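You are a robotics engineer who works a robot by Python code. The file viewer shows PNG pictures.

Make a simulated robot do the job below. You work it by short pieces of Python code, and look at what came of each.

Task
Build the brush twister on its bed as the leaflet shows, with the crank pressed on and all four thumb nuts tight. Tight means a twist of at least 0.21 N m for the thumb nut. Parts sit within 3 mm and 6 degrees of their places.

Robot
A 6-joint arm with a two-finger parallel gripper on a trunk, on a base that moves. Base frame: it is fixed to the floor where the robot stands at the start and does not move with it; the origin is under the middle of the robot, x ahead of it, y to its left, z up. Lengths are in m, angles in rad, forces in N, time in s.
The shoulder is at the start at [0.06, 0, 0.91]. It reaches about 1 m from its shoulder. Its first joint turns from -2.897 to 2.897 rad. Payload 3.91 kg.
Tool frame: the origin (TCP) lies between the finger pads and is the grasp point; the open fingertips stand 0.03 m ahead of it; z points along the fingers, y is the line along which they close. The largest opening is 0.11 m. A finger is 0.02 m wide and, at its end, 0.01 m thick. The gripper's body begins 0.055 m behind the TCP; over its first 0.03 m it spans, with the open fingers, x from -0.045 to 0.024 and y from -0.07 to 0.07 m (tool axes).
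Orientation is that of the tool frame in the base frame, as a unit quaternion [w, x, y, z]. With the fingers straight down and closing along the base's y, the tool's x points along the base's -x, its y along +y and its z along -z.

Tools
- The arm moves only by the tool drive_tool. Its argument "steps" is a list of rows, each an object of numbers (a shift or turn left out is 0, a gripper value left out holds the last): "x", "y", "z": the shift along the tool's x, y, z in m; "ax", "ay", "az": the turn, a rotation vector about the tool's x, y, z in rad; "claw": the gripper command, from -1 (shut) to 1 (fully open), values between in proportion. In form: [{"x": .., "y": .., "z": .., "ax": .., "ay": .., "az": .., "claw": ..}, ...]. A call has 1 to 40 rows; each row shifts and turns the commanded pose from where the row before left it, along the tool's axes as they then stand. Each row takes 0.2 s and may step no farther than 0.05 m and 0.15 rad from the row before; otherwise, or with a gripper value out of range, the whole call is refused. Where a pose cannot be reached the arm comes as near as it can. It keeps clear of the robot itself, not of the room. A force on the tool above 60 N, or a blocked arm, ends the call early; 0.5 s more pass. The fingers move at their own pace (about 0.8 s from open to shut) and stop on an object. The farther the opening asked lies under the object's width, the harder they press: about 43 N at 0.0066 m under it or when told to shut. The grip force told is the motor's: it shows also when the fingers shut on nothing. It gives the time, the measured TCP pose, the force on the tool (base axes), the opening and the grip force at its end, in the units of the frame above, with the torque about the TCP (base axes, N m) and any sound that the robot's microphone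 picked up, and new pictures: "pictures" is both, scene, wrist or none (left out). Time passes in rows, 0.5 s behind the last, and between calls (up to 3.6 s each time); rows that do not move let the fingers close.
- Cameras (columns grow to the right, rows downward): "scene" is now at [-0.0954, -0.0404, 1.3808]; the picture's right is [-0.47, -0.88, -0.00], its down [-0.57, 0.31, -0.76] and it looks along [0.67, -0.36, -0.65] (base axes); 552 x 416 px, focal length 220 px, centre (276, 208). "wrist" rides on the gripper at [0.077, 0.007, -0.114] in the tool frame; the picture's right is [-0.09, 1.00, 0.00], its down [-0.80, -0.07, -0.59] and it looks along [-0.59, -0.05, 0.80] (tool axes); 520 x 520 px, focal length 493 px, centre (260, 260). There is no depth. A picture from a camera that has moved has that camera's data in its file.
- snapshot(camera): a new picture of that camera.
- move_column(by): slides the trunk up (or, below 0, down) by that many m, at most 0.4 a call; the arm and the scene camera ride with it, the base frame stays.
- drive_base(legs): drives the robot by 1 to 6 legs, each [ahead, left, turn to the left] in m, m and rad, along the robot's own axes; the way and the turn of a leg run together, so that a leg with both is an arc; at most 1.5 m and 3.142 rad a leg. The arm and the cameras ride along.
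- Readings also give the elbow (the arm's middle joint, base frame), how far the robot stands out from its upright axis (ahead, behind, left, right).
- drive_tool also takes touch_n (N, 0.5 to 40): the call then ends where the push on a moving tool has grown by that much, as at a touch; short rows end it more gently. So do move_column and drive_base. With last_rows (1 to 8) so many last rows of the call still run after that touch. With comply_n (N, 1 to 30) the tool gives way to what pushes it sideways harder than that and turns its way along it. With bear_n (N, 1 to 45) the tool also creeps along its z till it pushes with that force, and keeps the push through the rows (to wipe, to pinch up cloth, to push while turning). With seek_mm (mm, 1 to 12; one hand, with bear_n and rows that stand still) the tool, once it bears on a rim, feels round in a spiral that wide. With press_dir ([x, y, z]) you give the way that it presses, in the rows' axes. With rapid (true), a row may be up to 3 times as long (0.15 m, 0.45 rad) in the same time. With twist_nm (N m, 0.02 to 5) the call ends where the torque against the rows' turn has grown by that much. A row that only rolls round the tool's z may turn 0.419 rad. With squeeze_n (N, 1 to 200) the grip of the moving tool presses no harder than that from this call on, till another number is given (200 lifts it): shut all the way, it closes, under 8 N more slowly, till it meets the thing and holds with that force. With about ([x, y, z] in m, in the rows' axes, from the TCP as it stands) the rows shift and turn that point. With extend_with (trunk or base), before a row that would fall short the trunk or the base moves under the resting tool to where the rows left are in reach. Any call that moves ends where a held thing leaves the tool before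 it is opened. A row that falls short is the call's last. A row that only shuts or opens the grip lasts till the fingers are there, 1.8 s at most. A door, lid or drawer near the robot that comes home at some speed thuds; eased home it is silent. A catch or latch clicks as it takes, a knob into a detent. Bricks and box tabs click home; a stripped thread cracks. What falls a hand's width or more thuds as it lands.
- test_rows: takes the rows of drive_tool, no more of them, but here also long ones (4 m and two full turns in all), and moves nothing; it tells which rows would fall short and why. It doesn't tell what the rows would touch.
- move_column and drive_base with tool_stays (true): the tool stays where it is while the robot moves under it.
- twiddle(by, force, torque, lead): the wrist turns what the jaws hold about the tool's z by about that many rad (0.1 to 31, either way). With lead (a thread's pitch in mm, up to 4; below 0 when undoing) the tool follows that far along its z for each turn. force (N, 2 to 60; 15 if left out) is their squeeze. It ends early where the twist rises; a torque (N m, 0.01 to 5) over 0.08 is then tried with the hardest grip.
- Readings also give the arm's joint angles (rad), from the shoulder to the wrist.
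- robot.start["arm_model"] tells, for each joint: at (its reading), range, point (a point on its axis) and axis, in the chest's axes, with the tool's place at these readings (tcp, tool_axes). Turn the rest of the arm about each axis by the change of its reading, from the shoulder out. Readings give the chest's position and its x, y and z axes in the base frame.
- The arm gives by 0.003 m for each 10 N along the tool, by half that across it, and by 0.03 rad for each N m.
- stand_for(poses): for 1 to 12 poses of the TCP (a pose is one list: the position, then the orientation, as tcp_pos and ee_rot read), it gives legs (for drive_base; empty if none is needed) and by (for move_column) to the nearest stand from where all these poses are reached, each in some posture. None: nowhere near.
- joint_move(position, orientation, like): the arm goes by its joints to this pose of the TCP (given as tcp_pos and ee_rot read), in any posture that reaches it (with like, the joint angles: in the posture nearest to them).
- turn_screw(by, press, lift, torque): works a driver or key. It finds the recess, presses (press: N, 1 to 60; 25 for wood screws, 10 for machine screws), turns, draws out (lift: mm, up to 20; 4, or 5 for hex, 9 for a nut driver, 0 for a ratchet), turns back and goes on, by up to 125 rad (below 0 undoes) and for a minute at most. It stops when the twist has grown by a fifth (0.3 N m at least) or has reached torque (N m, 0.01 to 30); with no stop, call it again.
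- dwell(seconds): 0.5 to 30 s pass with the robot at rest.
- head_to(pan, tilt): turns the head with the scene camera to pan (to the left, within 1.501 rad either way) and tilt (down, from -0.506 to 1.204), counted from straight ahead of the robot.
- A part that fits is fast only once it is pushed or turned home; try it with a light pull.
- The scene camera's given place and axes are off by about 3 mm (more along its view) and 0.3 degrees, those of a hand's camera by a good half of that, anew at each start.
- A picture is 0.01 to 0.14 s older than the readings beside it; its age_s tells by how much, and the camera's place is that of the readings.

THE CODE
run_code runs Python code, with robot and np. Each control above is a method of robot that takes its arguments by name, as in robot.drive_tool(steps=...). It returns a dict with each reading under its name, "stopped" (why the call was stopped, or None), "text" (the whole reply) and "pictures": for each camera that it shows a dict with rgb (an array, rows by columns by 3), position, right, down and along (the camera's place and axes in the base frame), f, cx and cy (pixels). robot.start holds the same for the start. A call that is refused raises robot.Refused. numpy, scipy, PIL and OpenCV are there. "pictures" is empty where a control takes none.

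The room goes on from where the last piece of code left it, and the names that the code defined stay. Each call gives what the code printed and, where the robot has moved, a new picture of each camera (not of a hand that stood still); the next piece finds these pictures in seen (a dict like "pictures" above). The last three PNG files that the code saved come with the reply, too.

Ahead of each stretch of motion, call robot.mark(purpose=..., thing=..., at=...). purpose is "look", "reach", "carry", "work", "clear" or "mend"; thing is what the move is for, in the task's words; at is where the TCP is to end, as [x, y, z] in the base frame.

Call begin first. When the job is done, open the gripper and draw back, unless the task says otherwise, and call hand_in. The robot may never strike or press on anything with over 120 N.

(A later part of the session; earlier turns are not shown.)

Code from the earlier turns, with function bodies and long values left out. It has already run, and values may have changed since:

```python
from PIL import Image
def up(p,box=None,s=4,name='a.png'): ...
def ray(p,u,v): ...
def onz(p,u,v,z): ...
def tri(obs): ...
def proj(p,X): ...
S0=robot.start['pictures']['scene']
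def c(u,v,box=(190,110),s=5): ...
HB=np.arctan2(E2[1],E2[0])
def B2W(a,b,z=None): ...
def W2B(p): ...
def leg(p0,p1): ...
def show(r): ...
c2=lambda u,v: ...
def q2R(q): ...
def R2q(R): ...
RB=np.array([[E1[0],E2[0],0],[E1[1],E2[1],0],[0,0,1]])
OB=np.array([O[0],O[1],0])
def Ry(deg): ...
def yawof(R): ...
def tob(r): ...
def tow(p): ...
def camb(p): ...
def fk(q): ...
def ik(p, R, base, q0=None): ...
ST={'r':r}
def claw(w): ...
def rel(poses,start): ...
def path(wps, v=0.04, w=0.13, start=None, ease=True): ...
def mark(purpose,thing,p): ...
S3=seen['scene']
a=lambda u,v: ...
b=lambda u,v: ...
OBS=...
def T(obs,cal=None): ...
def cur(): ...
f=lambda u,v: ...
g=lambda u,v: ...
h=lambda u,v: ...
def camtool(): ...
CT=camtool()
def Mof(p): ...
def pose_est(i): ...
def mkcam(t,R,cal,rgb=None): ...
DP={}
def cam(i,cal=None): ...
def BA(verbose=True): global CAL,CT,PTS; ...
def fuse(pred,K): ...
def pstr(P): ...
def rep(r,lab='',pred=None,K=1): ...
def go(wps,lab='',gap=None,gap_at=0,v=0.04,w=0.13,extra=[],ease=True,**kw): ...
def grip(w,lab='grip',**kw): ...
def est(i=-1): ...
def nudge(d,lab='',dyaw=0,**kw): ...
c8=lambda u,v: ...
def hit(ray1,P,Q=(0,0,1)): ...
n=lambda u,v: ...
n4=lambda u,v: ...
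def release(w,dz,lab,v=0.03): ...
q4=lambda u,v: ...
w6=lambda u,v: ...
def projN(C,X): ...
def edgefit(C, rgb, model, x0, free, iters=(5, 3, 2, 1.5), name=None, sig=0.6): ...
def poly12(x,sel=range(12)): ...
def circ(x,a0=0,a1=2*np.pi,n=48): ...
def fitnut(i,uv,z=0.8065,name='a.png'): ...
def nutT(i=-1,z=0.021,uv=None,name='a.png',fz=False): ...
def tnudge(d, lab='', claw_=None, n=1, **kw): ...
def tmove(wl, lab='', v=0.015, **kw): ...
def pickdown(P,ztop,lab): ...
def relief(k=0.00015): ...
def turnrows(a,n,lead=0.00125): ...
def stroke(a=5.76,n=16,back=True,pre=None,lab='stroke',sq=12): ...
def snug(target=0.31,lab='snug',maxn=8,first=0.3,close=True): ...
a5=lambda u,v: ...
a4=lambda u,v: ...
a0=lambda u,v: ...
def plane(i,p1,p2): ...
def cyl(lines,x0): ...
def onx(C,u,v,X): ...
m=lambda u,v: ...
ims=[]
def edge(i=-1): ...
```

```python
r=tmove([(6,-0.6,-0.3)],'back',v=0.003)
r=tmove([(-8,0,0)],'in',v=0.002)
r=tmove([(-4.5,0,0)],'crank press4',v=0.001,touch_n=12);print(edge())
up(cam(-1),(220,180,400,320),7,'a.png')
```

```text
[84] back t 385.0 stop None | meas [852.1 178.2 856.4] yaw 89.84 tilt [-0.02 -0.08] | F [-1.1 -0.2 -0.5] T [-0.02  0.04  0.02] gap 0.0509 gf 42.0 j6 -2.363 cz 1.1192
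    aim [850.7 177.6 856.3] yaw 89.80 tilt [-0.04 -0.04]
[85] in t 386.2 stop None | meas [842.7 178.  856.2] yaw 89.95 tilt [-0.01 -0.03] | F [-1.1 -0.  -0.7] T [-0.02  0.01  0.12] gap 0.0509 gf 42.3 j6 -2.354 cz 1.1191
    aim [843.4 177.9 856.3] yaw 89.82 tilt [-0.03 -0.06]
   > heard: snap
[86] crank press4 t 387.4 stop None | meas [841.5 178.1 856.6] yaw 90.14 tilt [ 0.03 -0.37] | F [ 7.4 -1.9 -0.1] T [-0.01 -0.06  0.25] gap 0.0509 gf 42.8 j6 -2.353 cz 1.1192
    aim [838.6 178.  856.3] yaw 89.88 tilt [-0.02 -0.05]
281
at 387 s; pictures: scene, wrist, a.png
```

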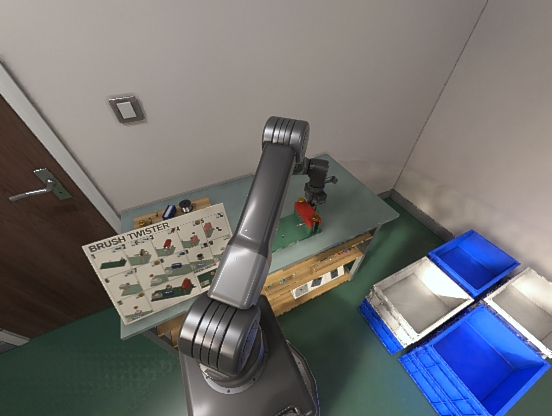

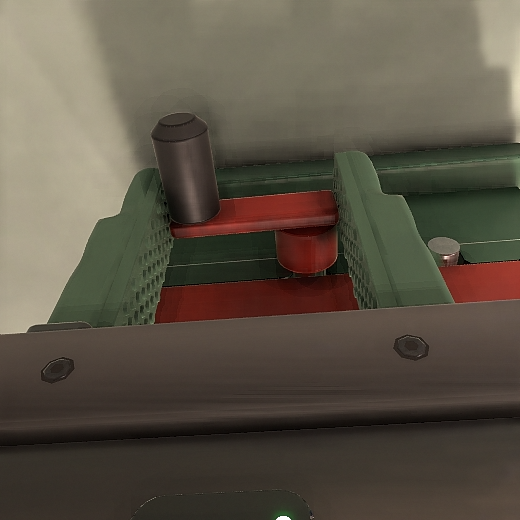

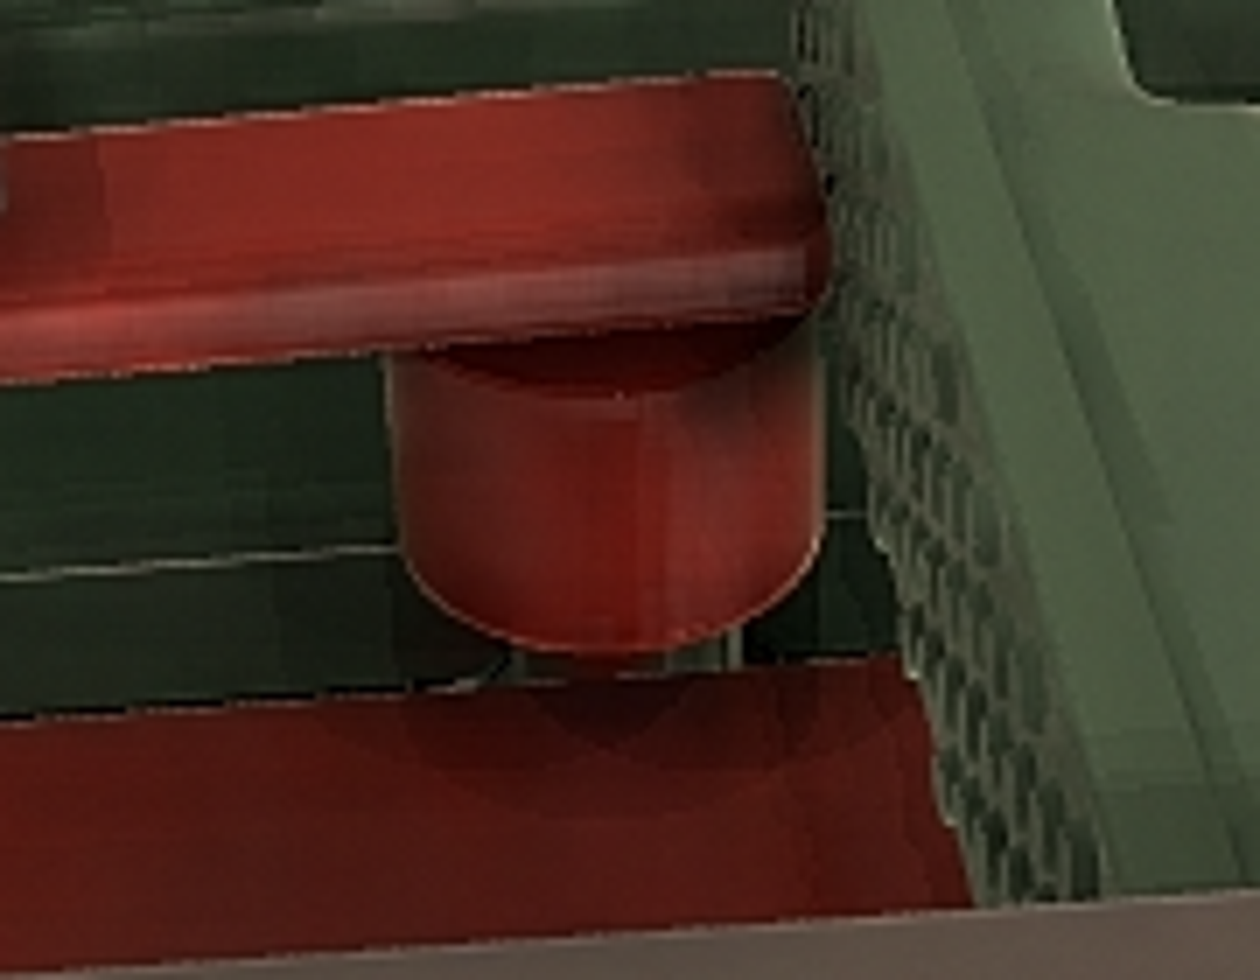

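```python
mark('clear','crank',(0.843,0.178,0.93))
r=robot.drive_tool(steps=[dict(x=0.0015),{'claw':claw(0.066)},dict()],pictures='wrist');rep(r,'crank open')
up(cam(-1),(130,60,420,320),3,'a.png')
r=tmove([(2,0,-20),(8,0,-70)],'crank left',v=0.02)
up(cam(-1),(130,60,420,320),4,'b.png')
```

```text
[87] crank open t 388.5 stop None | meas [839.8 178.9 857.4] yaw 89.97 tilt [0.12 0.01] | F [0.2 0.1 0.3] T [ 0.01 -0.04 -0.01] gap 0.0659 gf 0.0 j6 -2.354 cz 1.1192
   > mean force: [-0.15, 0.47, 0.05]
[88] crank left t 390.4 stop None | meas [847.8 180.  927.3] yaw 90.01 tilt [ 0.13 -0.01] | F [ 0.5  0.3 -0.8] T [-0.05 -0.03  0.  ] gap 0.0659 gf 0.0 j6 -2.361 cz 1.1191
    aim [847.8 178.8 927.4] yaw 89.97 tilt [0.12 0.01]
at 390 s; pictures: scene, wrist, a.png, b.png
```

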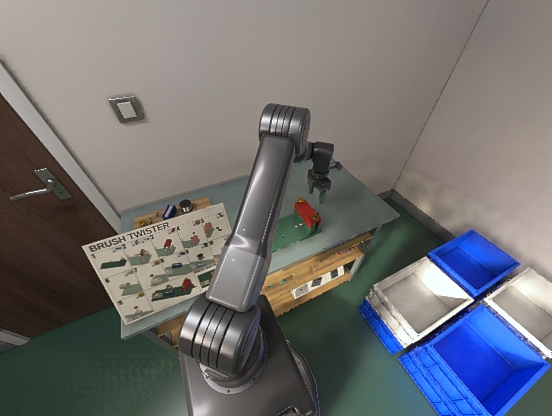

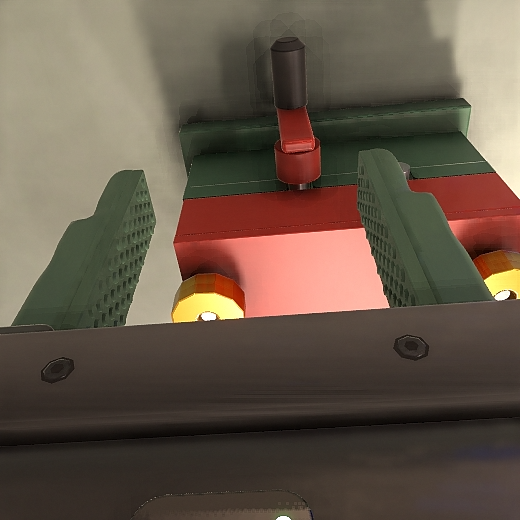

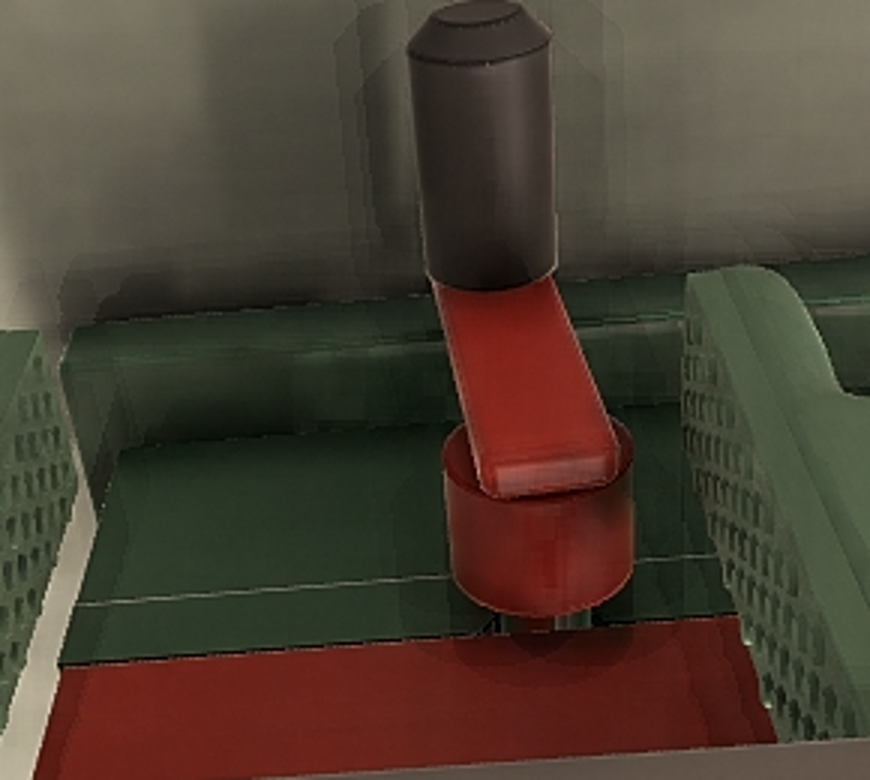

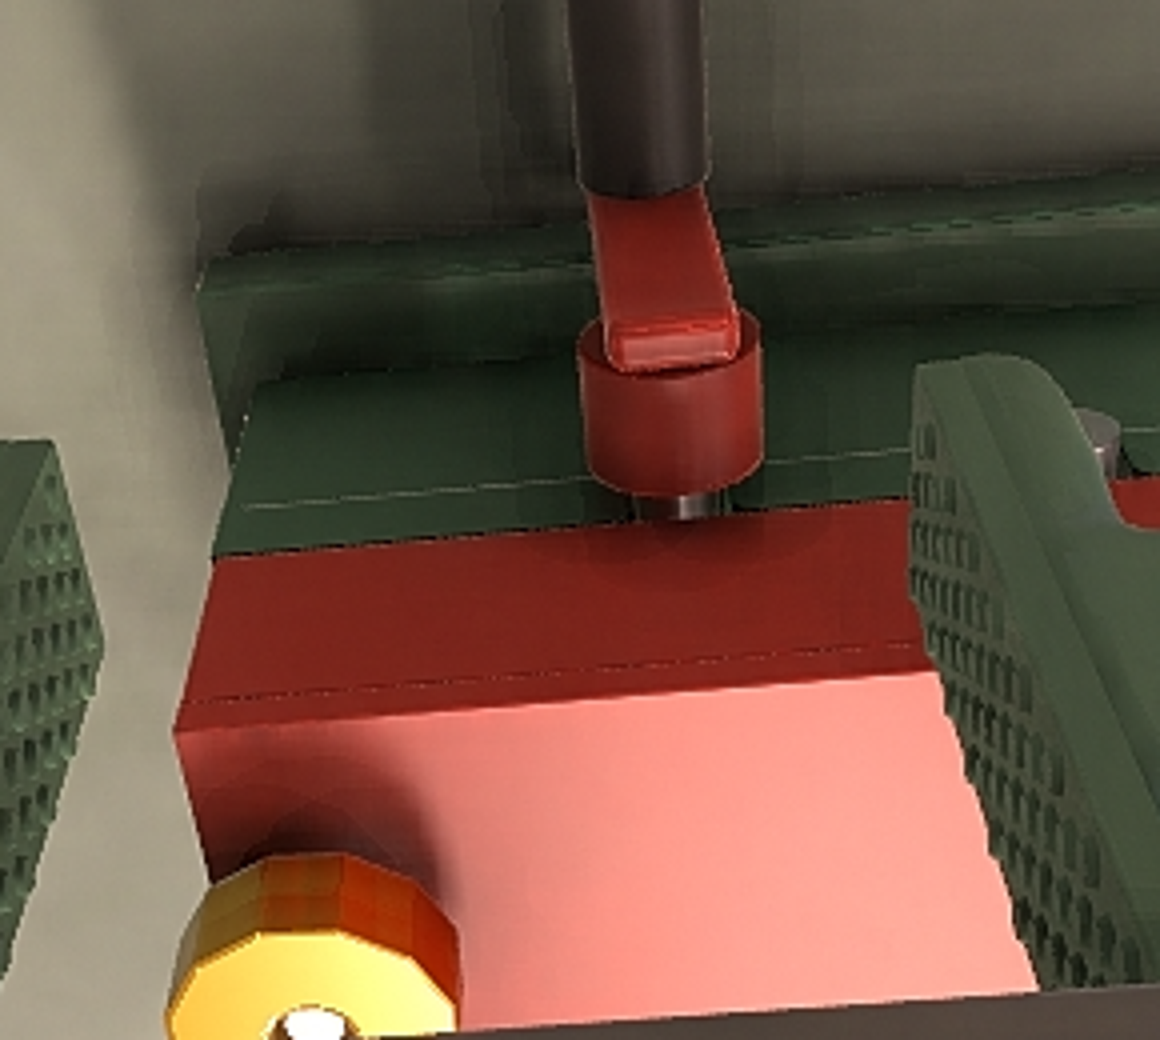

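```python
Sx=camb(seen['scene'])
rr=ST['r'];q=np.array(rr['joint angles']);_,_,pts,axs=fk(q)
Cw=np.array(rr['chest axes']).T;o=np.array(rr['chest position'])
P=np.array([RB.T@(Cw@p+o-OB) for p in pts]);print(P);print(np.array([proj(Sx,p) for p in P]),proj(Sx,tob(rr)[0]))
up(Sx,(240,95,360,235),8,'a.png');up(S3,(195,80,315,220),8,'b.png');up(S0,(130,60,250,220),7,'c.png')
print(np.linalg.norm(P[5]-Sx['position']),(P[5]-Sx['position'])@Sx['along'])
```

```text
[[ 0.3327 -0.2377  0.9391]
 [ 0.333  -0.2375  1.1191]
 [ 0.4159 -0.1555  1.1743]
 [ 0.594   0.0207  1.3485]
 [ 0.6487  0.0749  1.2494]
 [ 0.847   0.1796  1.1316]
 [ 0.847   0.1798  1.0616]]
[[235.8279 351.9641]
 [223.4888 330.2366]
 [246.4703 263.7563]
 [285.8207 130.3109]
 [293.068  151.6798]
 [324.1241 153.3405]
 [321.3613 168.6674]] [316.9277 193.4925]
0.8722623169714904 0.8280903493741446
at 390 s; pictures: a.png, b.png, c.png
```

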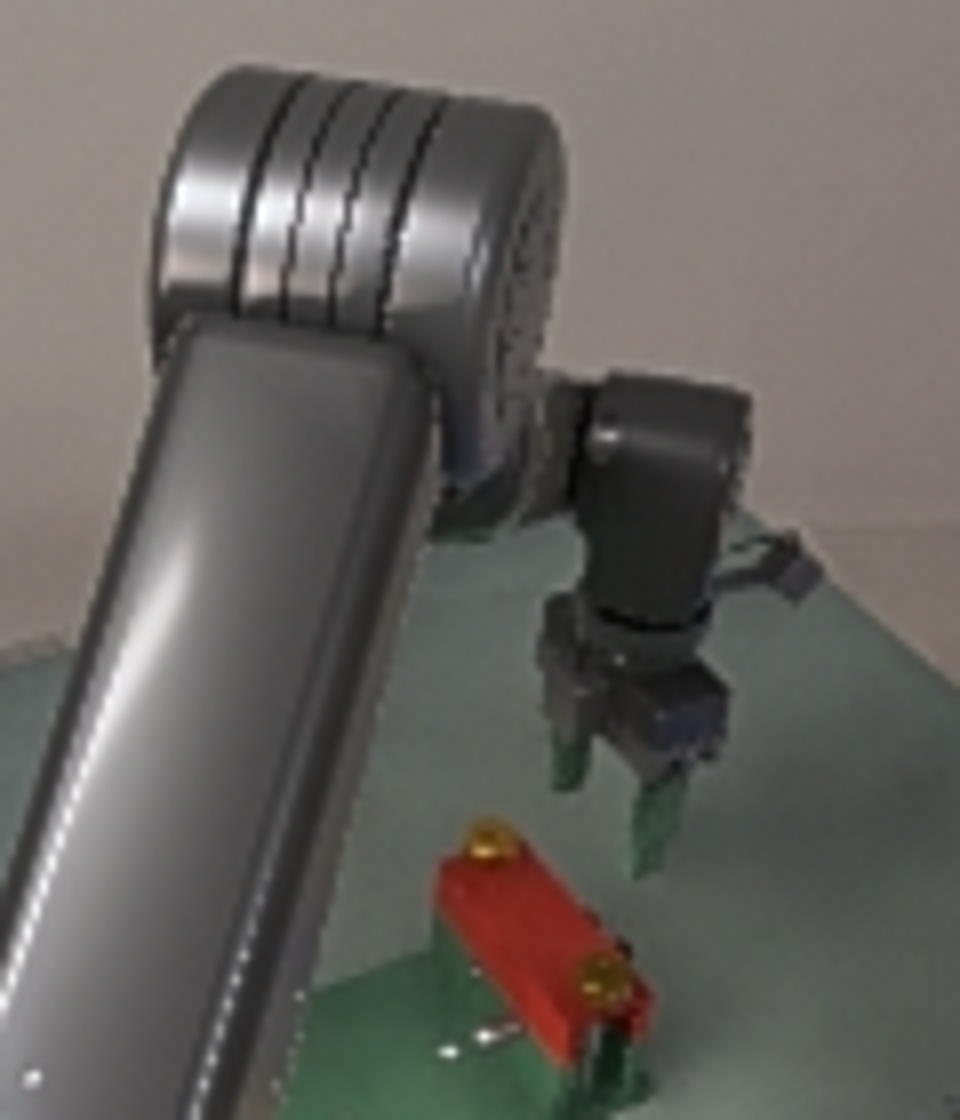

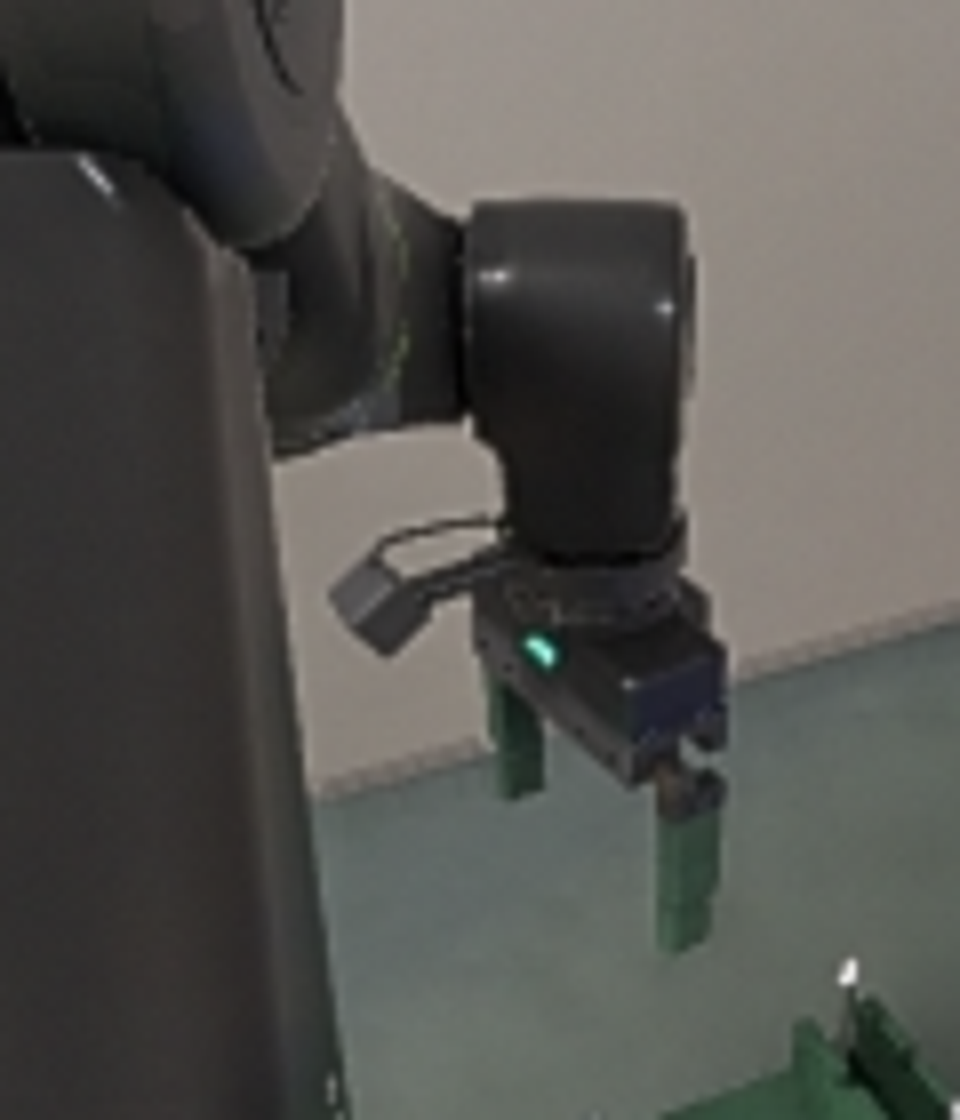

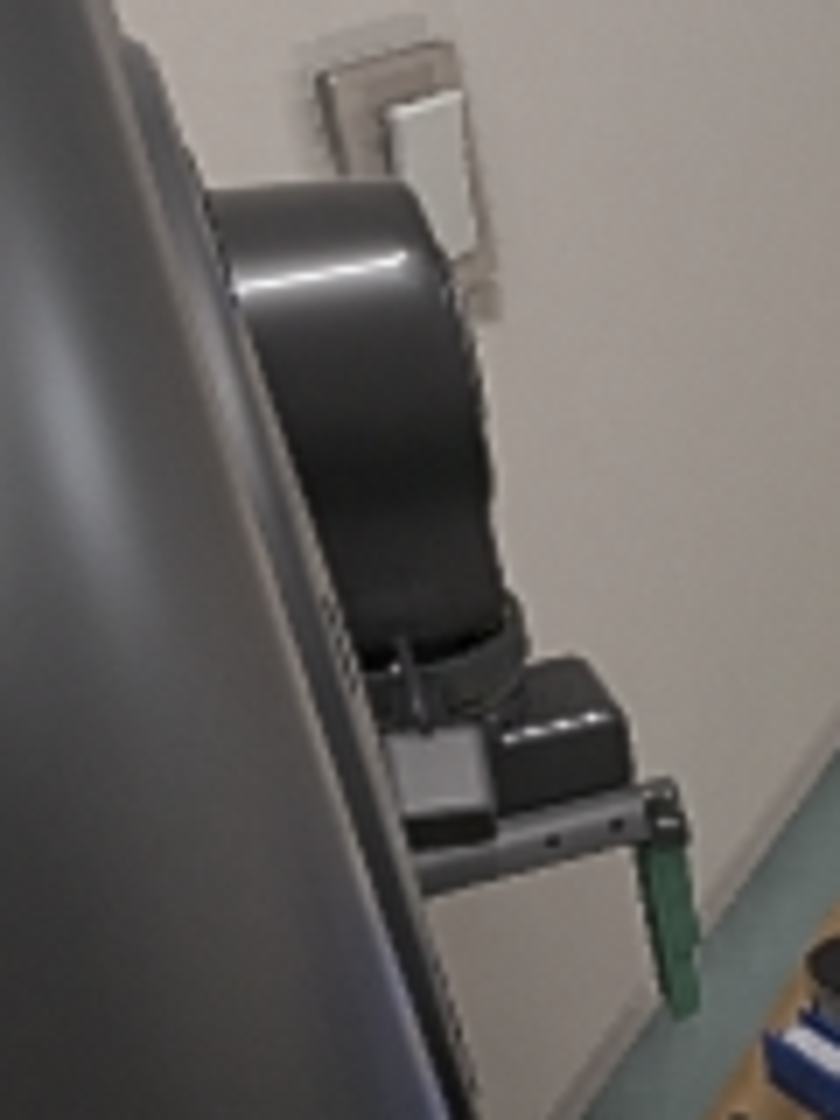

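```python
S0b=camb(S0)
print('gussets',onz(S0b,*c(607,724),0.785),onz(S0b,*c(648,493),0.785),'plate',onz(S0b,*c(645,432),0.785))
for z in(0.835,0.84,0.845): print('tail stud',onz(cam(1),45,176.5,z),'pin',onz(cam(1),27,168.5,0.807))
up(cam(1),(0,100,120,220),8,'a.png')
def leafpts(e1max=0.441):
    P=[]
    for a_ in np.r_[np.arange(0.036,e1max,0.008),e1max]:
        for s in np.linspace(0,1,45): P.append((a_,0.02+0.160*s,0.80+0.247*s))
    return np.array(P)
LP=leafpts()
def segd(P,a,b):
    t=np.clip((P-a)@(b-a)/((b-a)@(b-a)),0,1);return np.linalg.norm(P-a-t[:,None]*(b-a),axis=1)
def cyld(P,a,b,r):
    L=np.linalg.norm(b-a);u=(b-a)/L;h=(P-a)@u;rad=np.linalg.norm(P-a-h[:,None]*u,axis=1)-r;ax=np.maximum(-h,h-L)
    return np.where((rad>0)&(ax>0),np.hypot(rad,ax),np.maximum(rad,ax))
def boxd(Q,lo,hi):
    d=np.maximum(np.array(lo)-Q,Q-np.array(hi));return np.where((d>0).any(1),np.linalg.norm(np.maximum(d,0),axis=1),d.max(1))
def clear(p,R,base,q0=None,verbose=False):
    q,e,pts,axs=ik(p,R,base,q0);p=np.array(p);w=pts[5];a5_=axs[5];Q=(LP-p)@R
    fe=w+0.065*a5_
    d=dict(wrist=cyld(LP,w-0.04*a5_,w+0.11*a5_,0.041).min(),fore=(segd(LP,fe-0.03*axs[4],fe-0.36*axs[4])-0.047).min(),elbow=(np.linalg.norm(LP-pts[3],axis=1)-0.085).min(),
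      upper=(segd(LP,pts[1],pts[3])-0.06).min(),tube=cyld(LP,p-0.11*R[:,2],w,0.036).min(),
      body=boxd(Q,(-0.024,-0.07,-0.115),(0.026,0.07,-0.055)).min(),bump=boxd(Q,(-0.045,-0.07,-0.115),(0,0.07,-0.055)).min(),cam=boxd(Q,(0.03,-0.012,-0.15),(0.107,0.027,-0.1)).min())
    return e,{k:round(v*1000) for k,v in d.items()},q
for b in (0.331,0.5,0.55,0.6):
    base=(b,-0.299,1.119,0)
    for nme,p,y in [('block pick',(0.23,0.307,0.825),17),('block set',(0.513,0.115,0.833),90),('nut2',(0.214,0.384,0.825),17),('tail nut',(0.498,0.115,0.862),90)]:
        e,d,q=clear(p,Ry(y),base);print(b,nme,round(e,4),d,q[[3,5,6]])
print('pinion was',clear((0.14,0.31,0.8486),Ry(0),(0.331,-0.299,1.119,0))[1],'crank was',clear((0.149,0.486,0.826),Ry(90),(0.331,-0.299,1.119,0))[1])
```

```text
gussets [0.1069 0.2095 0.785 ] [0.3536 0.2092 0.785 ] plate [0.4374 0.221  0.785 ]
tail stud [0.5032 0.1149 0.835 ] pin [0.5344 0.1159 0.807 ]
tail stud [0.5006 0.1127 0.84  ] pin [0.5344 0.1159 0.807 ]
tail stud [0.498  0.1104 0.845 ] pin [0.5344 0.1159 0.807 ]
0.331 block pick 0.0 {'wrist': 57, 'fore': 29, 'elbow': 220, 'upper': 226, 'tube': 93, 'body': 127, 'bump': 148, 'cam': 53} [1.3411 0.662  0.0034]
0.331 block set 0.0 {'wrist': -14, 'fore': 9, 'elbow': 279, 'upper': 270, 'tube': 36, 'body': 48, 'bump': 27, 'cam': 102} [ 1.8456  0.3047 -1.8819]
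0.331 nut2 0.0 {'wrist': 134, 'fore': 65, 'elbow': 176, 'upper': 190, 'tube': 169, 'body': 191, 'bump': 212, 'cam': 118} [ 1.0405  0.8554 -0.0084]
0.331 tail nut 0.0 {'wrist': 1, 'fore': 28, 'elbow': 309, 'upper': 290, 'tube': 23, 'body': 33, 'bump': 12, 'cam': 87} [ 1.8794  0.3513 -1.845 ]
0.5 block pick 0.0 {'wrist': 35, 'fore': 12, 'elbow': 202, 'upper': 221, 'tube': 93, 'body': 127, 'bump': 148, 'cam': 53} [1.1411 0.7923 0.2694]
0.5 block set 0.0 {'wrist': 17, 'fore': 32, 'elbow': 281, 'upper': 270, 'tube': 36, 'body': 48, 'bump': 27, 'cam': 102} [ 1.972   0.192  -1.4235]
0.5 nut2 0.0 {'wrist': 114, 'fore': 42, 'elbow': 145, 'upper': 169, 'tube': 169, 'body': 191, 'bump': 212, 'cam': 118} [0.8058 0.9981 0.2286]
0.5 tail nut 0.0 {'wrist': 33, 'fore': 51, 'elbow': 314, 'upper': 292, 'tube': 23, 'body': 33, 'bump': 12, 'cam': 87} [ 1.9883  0.2605 -1.3809]
0.55 block pick 0.0 {'wrist': 31, 'fore': 7, 'elbow': 193, 'upper': 215, 'tube': 93, 'body': 127, 'bump': 148, 'cam': 53} [1.045  0.8526 0.3363]
0.55 block set 0.0 {'wrist': 25, 'fore': 40, 'elbow': 284, 'upper': 277, 'tube': 36, 'body': 48, 'bump': 27, 'cam': 102} [ 1.9672  0.1965 -1.2835]
0.55 nut2 0.0 {'wrist': 110, 'fore': 31, 'elbow': 129, 'upper': 154, 'tube': 169, 'body': 191, 'bump': 212, 'cam': 118} [0.6884 1.0675 0.2899]
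0.55 tail nut 0.0 {'wrist': 38, 'fore': 58, 'elbow': 317, 'upper': 299, 'tube': 23, 'body': 33, 'bump': 12, 'cam': 87} [ 1.9774  0.2699 -1.2426]
0.6 block pick 0.0 {'wrist': 27, 'fore': 1, 'elbow': 180, 'upper': 204, 'tube': 93, 'body': 127, 'bump': 148, 'cam': 53} [0.9291 0.9239 0.3976]
0.6 block set 0.0 {'wrist': 31, 'fore': 47, 'elbow': 288, 'upper': 286, 'tube': 36, 'body': 48, 'bump': 27, 'cam': 102} [ 1.9428  0.2192 -1.151 ]
0.6 nut2 0.0 {'wrist': 106, 'fore': 18, 'elbow': 108, 'upper': 133, 'tube': 169, 'body': 191, 'bump': 212, 'cam': 118} [0.5378 1.1551 0.3468]
0.6 tail nut 0.0 {'wrist': 41, 'fore': 65, 'elbow': 321, 'upper': 310, 'tube': 23, 'body': 33, 'bump': 12, 'cam': 87} [ 1.9468  0.296  -1.1132]
pinion was {'wrist': 46, 'fore': 35, 'elbow': 230, 'upper': 239, 'tube': 94, 'body': 133, 'bump': 154, 'cam': 46} crank was {'wrist': 232, 'fore': 42, 'elbow': 72, 'upper': 97, 'tube': 271, 'body': 259, 'bump': 259, 'cam': 288}
at 390 s; pictures: a.png
```

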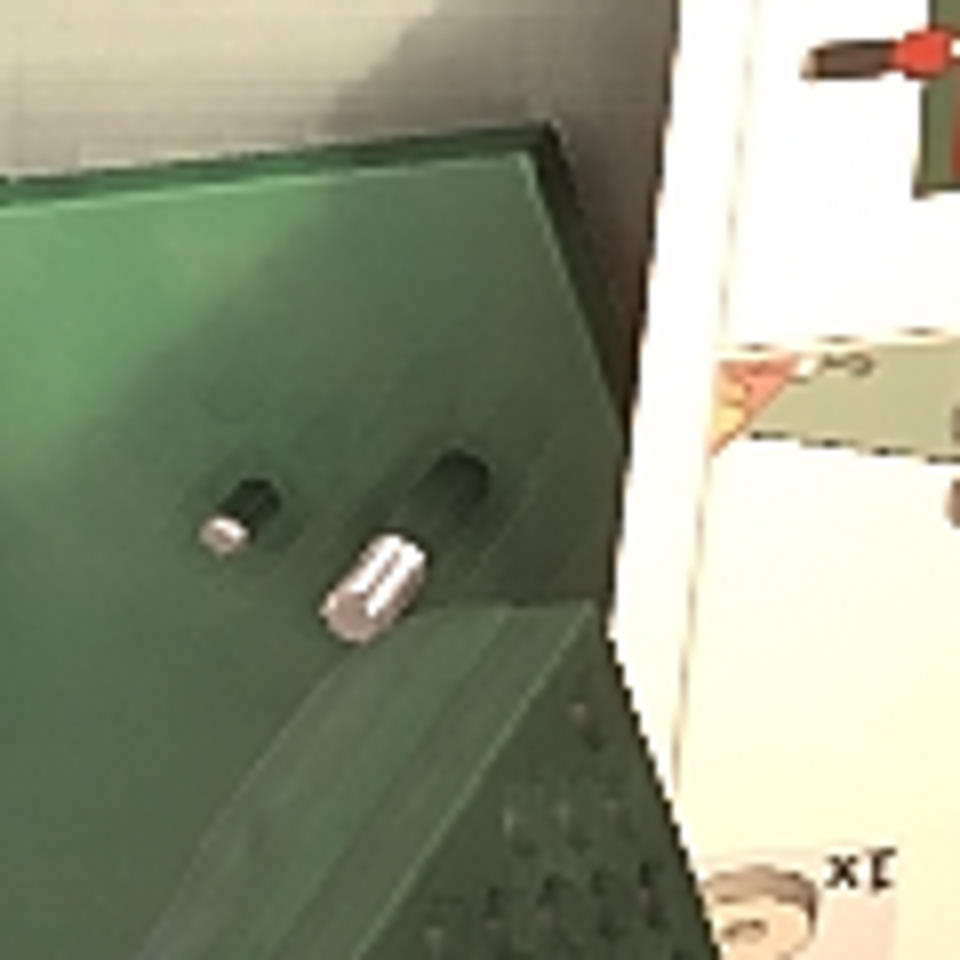

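```python
ST['yaw']=90
mark('reach','tail block',(0.2305,0.305,0.825))
r=go([((0.83,0.21,0.96),85),((0.62,0.33,0.99),55),((0.30,0.335,0.95),22),((0.232,0.312,0.895),17.3)],'block above',gap=0.06)
up(cam(-1),(100,0,420,260),4,'a.png')
```

```text
[89] block above t 395.2 stop None | meas [229.5 313.9 893.8] yaw 17.43 tilt [ 0.09 -0.33] | F [ 0.4  0.6 -0.1] T [0.02 0.01 0.  ] gap 0.0599 gf 0.0 j6 0.0 cz 1.1188
    aim [232. 312. 895.] yaw 17.30 tilt [0. 0.]
at 395 s; pictures: scene, wrist, a.png
```

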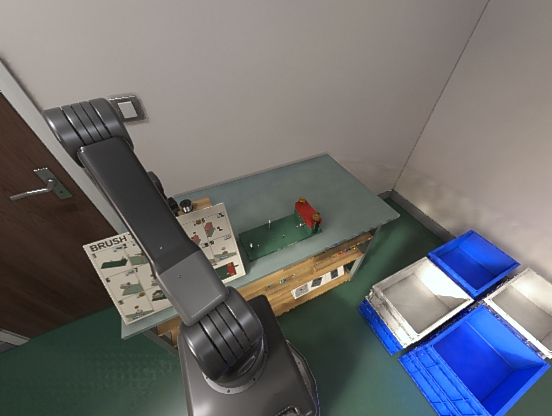

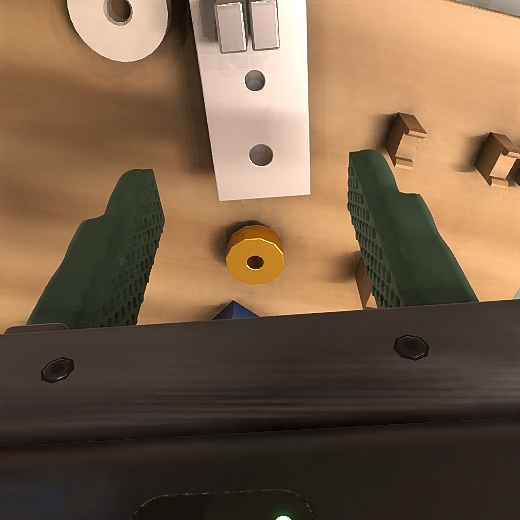

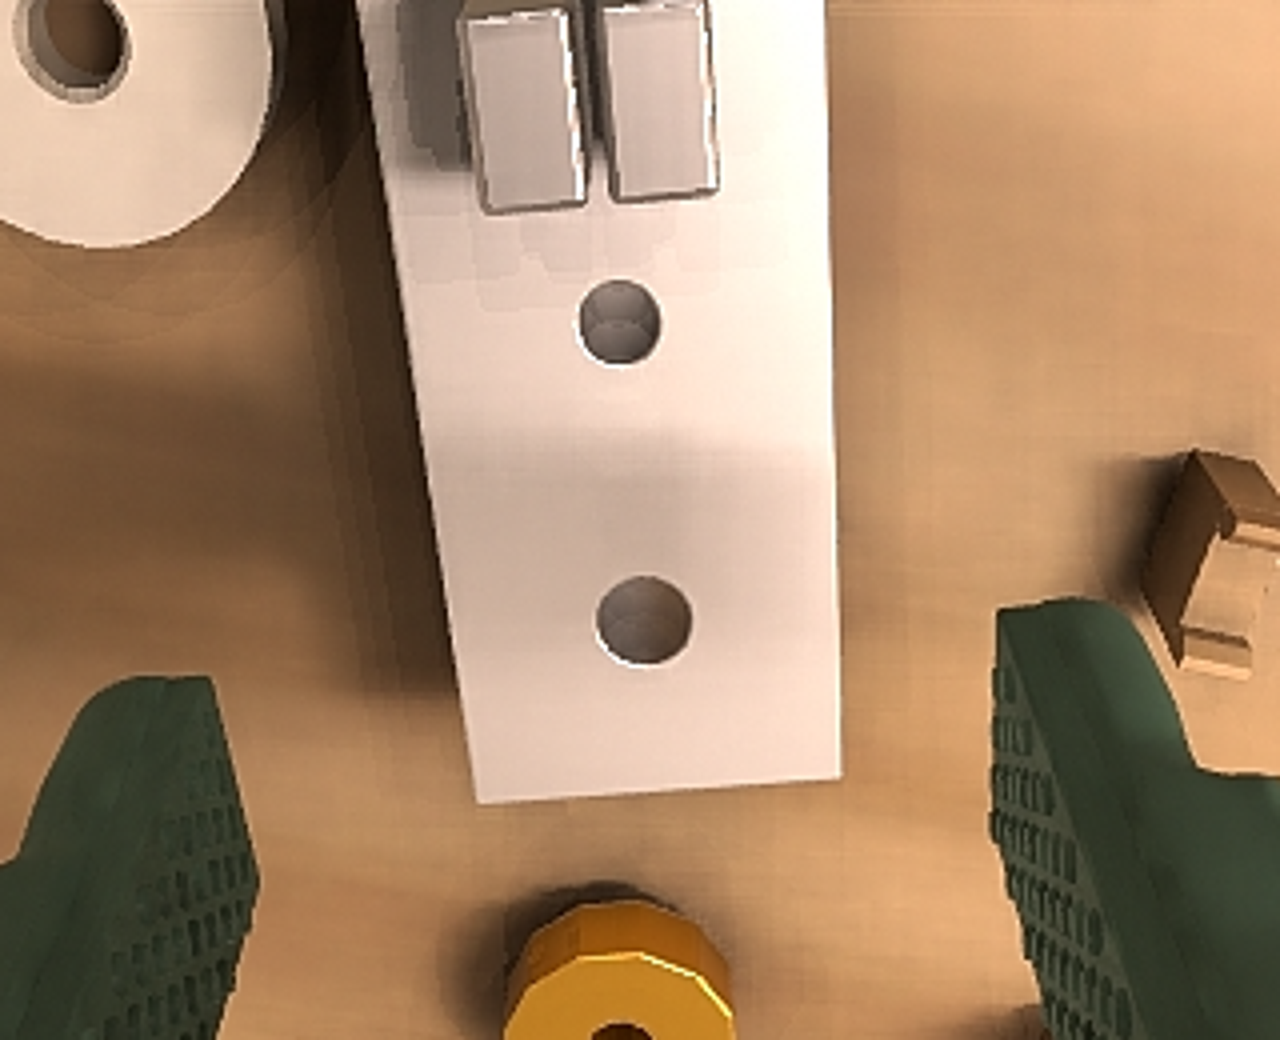

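```python
m=lambda u,v:(89,100+u/4,v/4)
OBS['bh1'].append(m(619,323));OBS['bh2'].append(m(644,621));OBS['blockc'].append(m(478,804));OBS['blockd'].append(m(842,777));OBS['nut2'].append((89,255.3,262.5))
OBS['washer']=[m(73,40),f(589,130)]
BA(False)
for k_ in('bh1','bh2','blockc','blockd','washer','nut2'):print(k_,PTS[k_]*1000)
dv=PTS['bh1']-PTS['bh2'];yb=np.degrees(np.arctan2(dv[0],-dv[1]));print(np.linalg.norm(dv),yb)
G=PTS['bh1']-dv/np.linalg.norm(dv)*0.012
ST['cmd']=est()
print(clear((G[0],G[1],0.827),Ry(yb),(0.331,-0.299,1.119,0))[1])
r=go([((G[0],G[1],0.865),yb),((G[0],G[1],0.827),yb)],'block down',v=0.02,gap=0.053)
mark('work','tail block',(G[0],G[1],0.827))
r=grip(0,squeeze_n=35)
up(cam(-1),(100,40,420,320),4,'a.png')
```

```text
cal mm/mrad [-1.1763  2.5596  1.4601 -4.0707  2.4892  2.1769] finger [-0.5207  0.9283 -0.33  ] cost 69.42138260523917 523
bh1 [233.8165 292.8253 817.1902]
bh2 [225.0249 321.8193 816.8084]
blockc [238.1024 346.1857 817.2782]
blockd [200.1873 334.9598 817.1568]
washer [289.3221 283.5323 797.694 ]
nut2 [214.4134 383.9965 806.1635]
0.030300013544787827 16.86849283162252
{'wrist': 54, 'fore': 29, 'elbow': 223, 'upper': 229, 'tube': 90, 'body': 124, 'bump': 144, 'cam': 50}
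[90] block down t 396.9 stop None | meas [231.8 303.8 826.4] yaw 16.97 tilt [-0.35  0.32] | F [0.  0.1 0. ] T [-0.01  0.    0.01] gap 0.0528 gf 0.0 j6 -0.009 cz 1.1189
    aim [230.3 304.3 827. ] yaw 16.87 tilt [0. 0.]
[91] grip t 397.8 stop None | meas [232.3 303.7 826.6] yaw 16.34 tilt [-0.08  0.2 ] | F [0.3 1.4 0.2] T [ 0.07  0.08 -0.07] gap 0.0399 gf 34.5 j6 0.009 cz 1.1188
    aim [231.  304.1 826.7] yaw 16.92 tilt [-0.18  0.16]
   > mean force: [0.21, -0.07, 0.12]
at 398 s; pictures: scene, wrist, a.png
```

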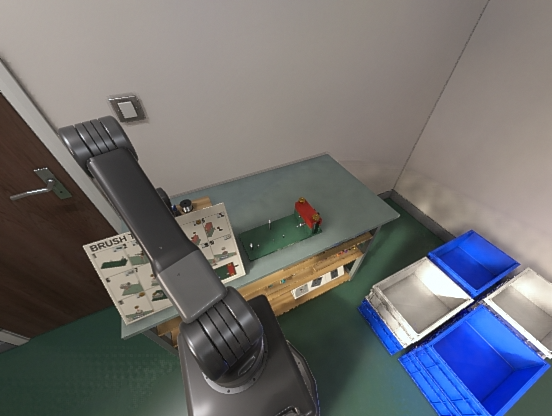

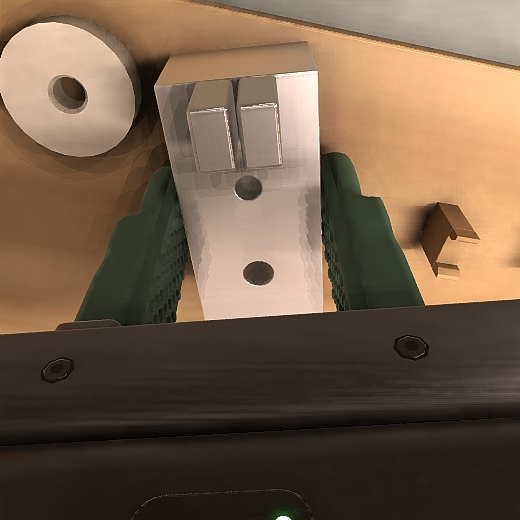

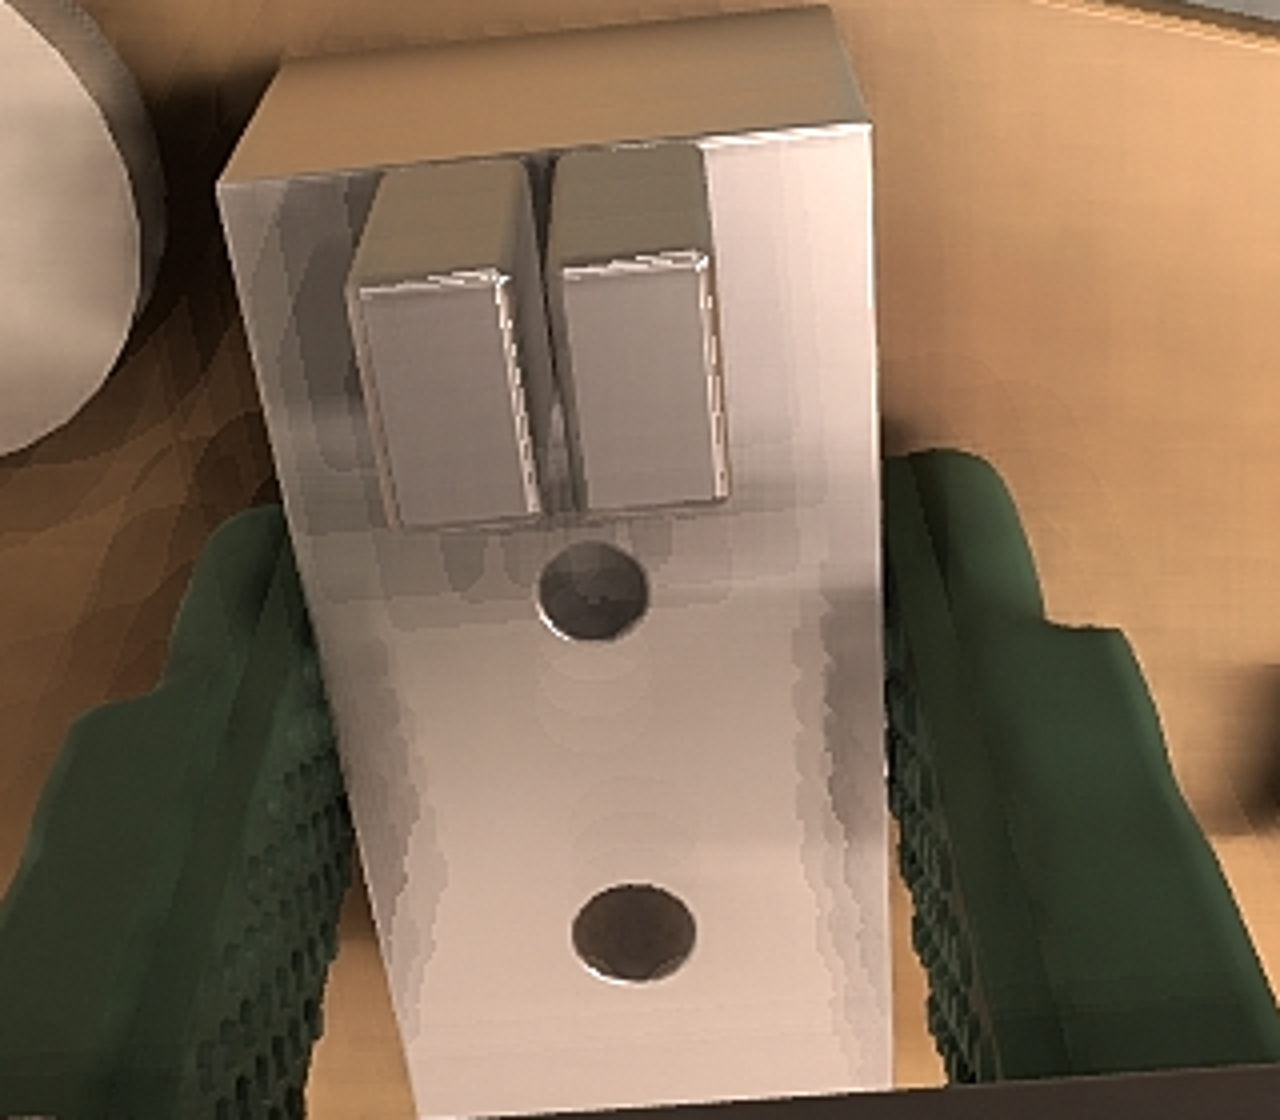

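```python
m=lambda u,v:(100+u/4,40+v/4)
zb=0.8266-0.8171
HB1=onz(CT,*m(594,592),zb);HB2=onz(CT,*m(634,934),zb);print(HB1*1000,HB2*1000,np.linalg.norm(HB1-HB2))
print([np.round(onz(CT,*m(*uv),zb)*1000,1) for uv in [(216,185),(872,124),(418,1118),(892,1085)]], hit(ray(CT,*m(283,60)),onz(CT,*m(216,185),zb)),hit(ray(CT,*m(828,6)),onz(CT,*m(872,124),zb)))
mark('carry','tail block',(0.521,0.1155,0.835))
p0=cur()[0]
r=go([((p0[0],p0[1]+0.002,0.87),17),((0.27,0.335,0.94),30),((0.385,0.345,0.97),70)],'block up')
r=robot.drive_base(legs=[leg(r['robot x, y, heading'],[*B2W(0.515,-0.297),HB])]);rep(r,'base');print(W2B(r['robot x, y, heading'][:2]),r['robot x, y, heading'][2]-HB)
r=go([((0.56,0.228,0.945),90)],'block by')
up(cam(-1),(300,0,520,300),4,'a.png')
```

```text
[10.6655 -0.0623  9.5   ] [-19.5844  -0.0544   9.5   ] 0.030249898853174438
[array([ 40.5, -20.2,   9.5]), array([40.5, 19.8,  9.5]), array([-37.5, -20. ,   9.5]), array([-37.5,  19.9,   9.5])] (array([ 0.0405, -0.0202,  0.039 ]), np.float64(0.00011271303847715235)) (array([0.0405, 0.0198, 0.0401]), np.float64(0.00017858478979128998))
[92] block up t 401.1 stop None | meas [386.1 343.4 968.4] yaw 69.83 tilt [-0.22 -0.19] | F [-0.2  0.2 -1.7] T [ 0.04 -0.    0.  ] gap 0.0398 gf 34.9 j6 -1.197 cz 1.1204
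    aim [385. 345. 970.] yaw 70.00 tilt [0. 0.]
[93] base t 403.0 stop None | meas [571.5 344.6 969.9] yaw 69.66 tilt [-0.07  0.19] | F [ 0.3 -0.4 -2.6] T [0.02 0.06 0.01] gap 0.0398 gf 34.3 j6 -1.203 cz 1.1195
[ 0.5128 -0.2961] 8.148106563765634e-05
[94] block by t 404.4 stop None | meas [560.3 229.  944.5] yaw 90.10 tilt [-0.15 -0.29] | F [-0.6 -0.5 -2.4] T [-0.01  0.02  0.  ] gap 0.0398 gf 34.3 j6 -1.522 cz 1.1195
    aim [560. 228. 945.] yaw 90.00 tilt [0. 0.]
at 404 s; pictures: scene, wrist, a.png
```

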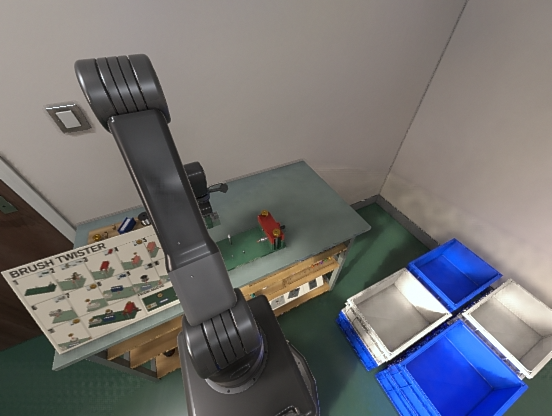

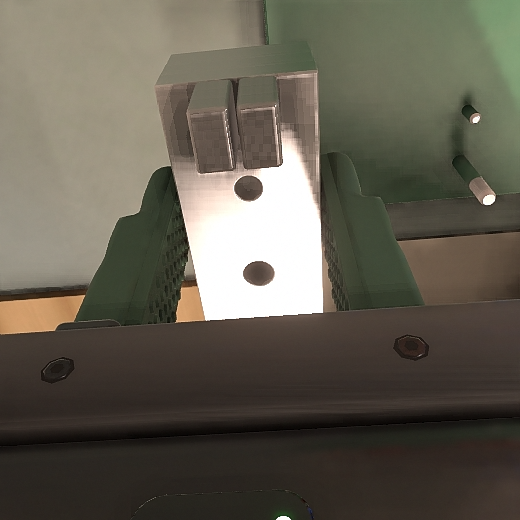

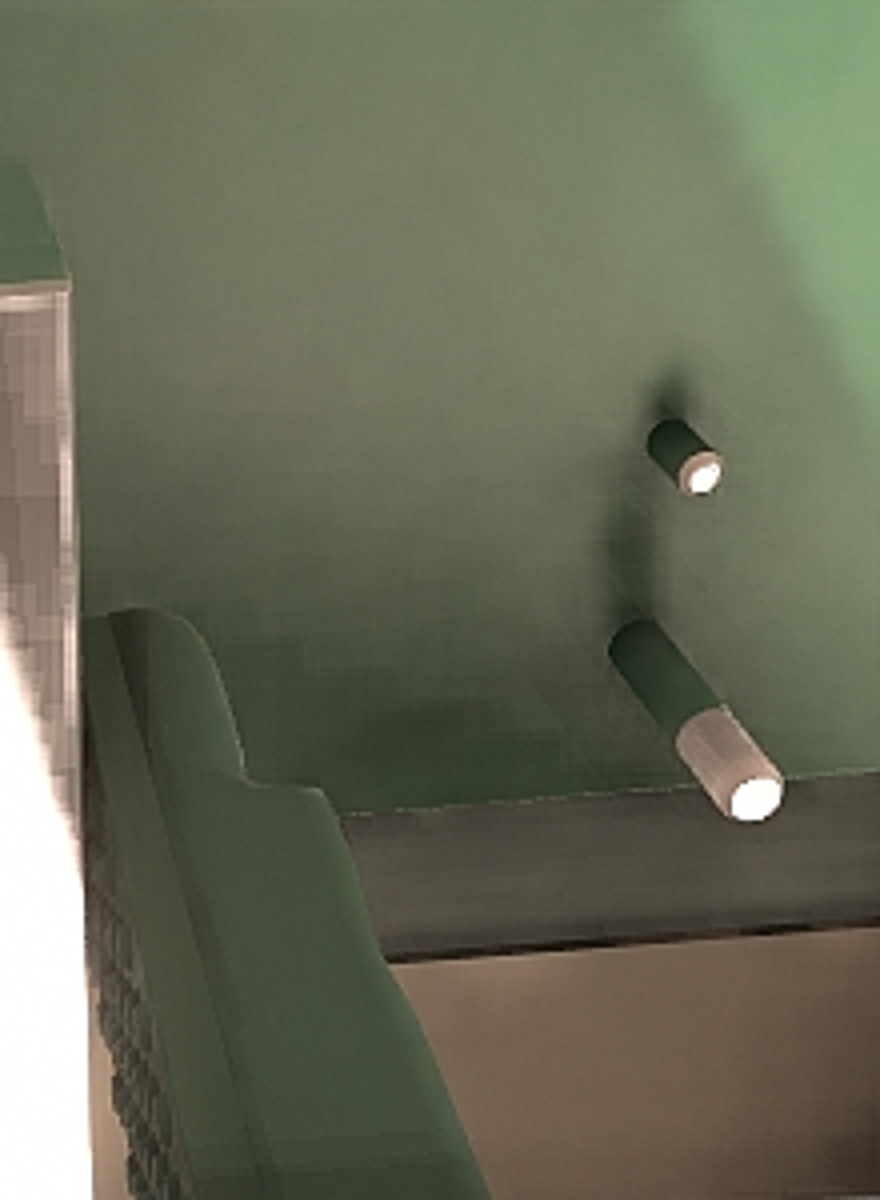

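```python
m=lambda u,v:(94,300+u/4,v/4);w1=lambda u,v:(1,u/8,100+v/8)
OBS['studT']=[m(756,799),w1(352,613)];OBS['pinT']=[m(704,477),w1(222,535)]
BA(False);print(PTS['studT']*1000,PTS['pinT']*1000,np.linalg.norm((PTS['studT']-PTS['pinT'])[:2]),DP[1]*1000,DP[94]*1000)
C=cam(94)
print('feet',onz(C,*m(634,645)[1:],0.7945)*1000,onz(C,*m(666,438)[1:],0.7945)*1000)
print('bed end',onz(C,*m(345,816)[1:],0.7945)*1000,onz(C,*m(878,768)[1:],0.7945)*1000,'leaflet plate edge',onz(C,*m(390,964)[1:],0.787)*1000,onz(C,*m(878,928)[1:],0.787)*1000)
print('bed back edge',onz(C,266.5,20,0.7945)*1000)
C=cam(1);print('leaflet edge W1')
n_=np.array([0,0.247,-0.160]);n_/=np.linalg.norm(n_)
for uv in [(88.5,70.5),(680/8,100),(610/8,100+630/8),(60,328)]:
    o,d=ray(C,*uv);print((o+d*((np.array([0,0.02,0.80])-o)@n_)/(d@n_))*1000)
```

```text
cal mm/mrad [-1.1391  2.5324  1.4719 -4.1482  2.273   1.9737] finger [-0.5181  0.9293 -0.3301] cost 69.56977510571619 543
[502.5929 114.2697 837.7673] [533.1227 114.7085 806.2593] 0.030532948414126248 [-0.0629  0.0804  0.007   0.1755  0.1193  0.1628] [ 0.0629 -0.0804 -0.007  -0.034  -0.0308  0.0876]
feet [503.9532 115.6192 794.5   ] [534.3583 115.7842 794.5   ]
bed end [479.2835 155.5397 794.5   ] [480.2559  75.9375 794.5   ] leaflet plate edge [445.9105 144.4989 787.    ] [445.6934  65.2856 787.    ]
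bed back edge [588.1652 220.2225 794.5   ]
leaflet edge W1
[435.2907  20.6009 800.9277]
[436.3602  40.3671 831.4417]
[438.3969  88.477  905.7113]
[ 441.3298  164.4464 1022.9892]
at 404 s; pictures: none, as the robot has not moved
```

```python
BASE=(0.513,-0.296,1.119,0)
print(clear((0.5226,0.115,0.834),Ry(90.5),BASE)[1])
ST['cmd']=est()
r=go([((0.535,0.135,0.925),90.5),((0.5226,0.115,0.90),90.5),((0.5226,0.115,0.882),90.5)],'block over',v=0.025)
up(cam(-1),None,2,'a.png')
```

```text
{'wrist': 20, 'fore': 34, 'elbow': 282, 'upper': 271, 'tube': 46, 'body': 58, 'bump': 37, 'cam': 112}
[95] block over t 406.6 stop None | meas [521.3 114.2 881.4] yaw 90.44 tilt [0.14 0.22] | F [-0.6 -0.3 -2.9] T [ 0.01  0.04 -0.03] gap 0.0398 gf 35.2 j6 -1.422 cz 1.1188
    aim [522.6 115.  882. ] yaw 90.50 tilt [0. 0.]
at 407 s; pictures: scene, wrist, a.png
```

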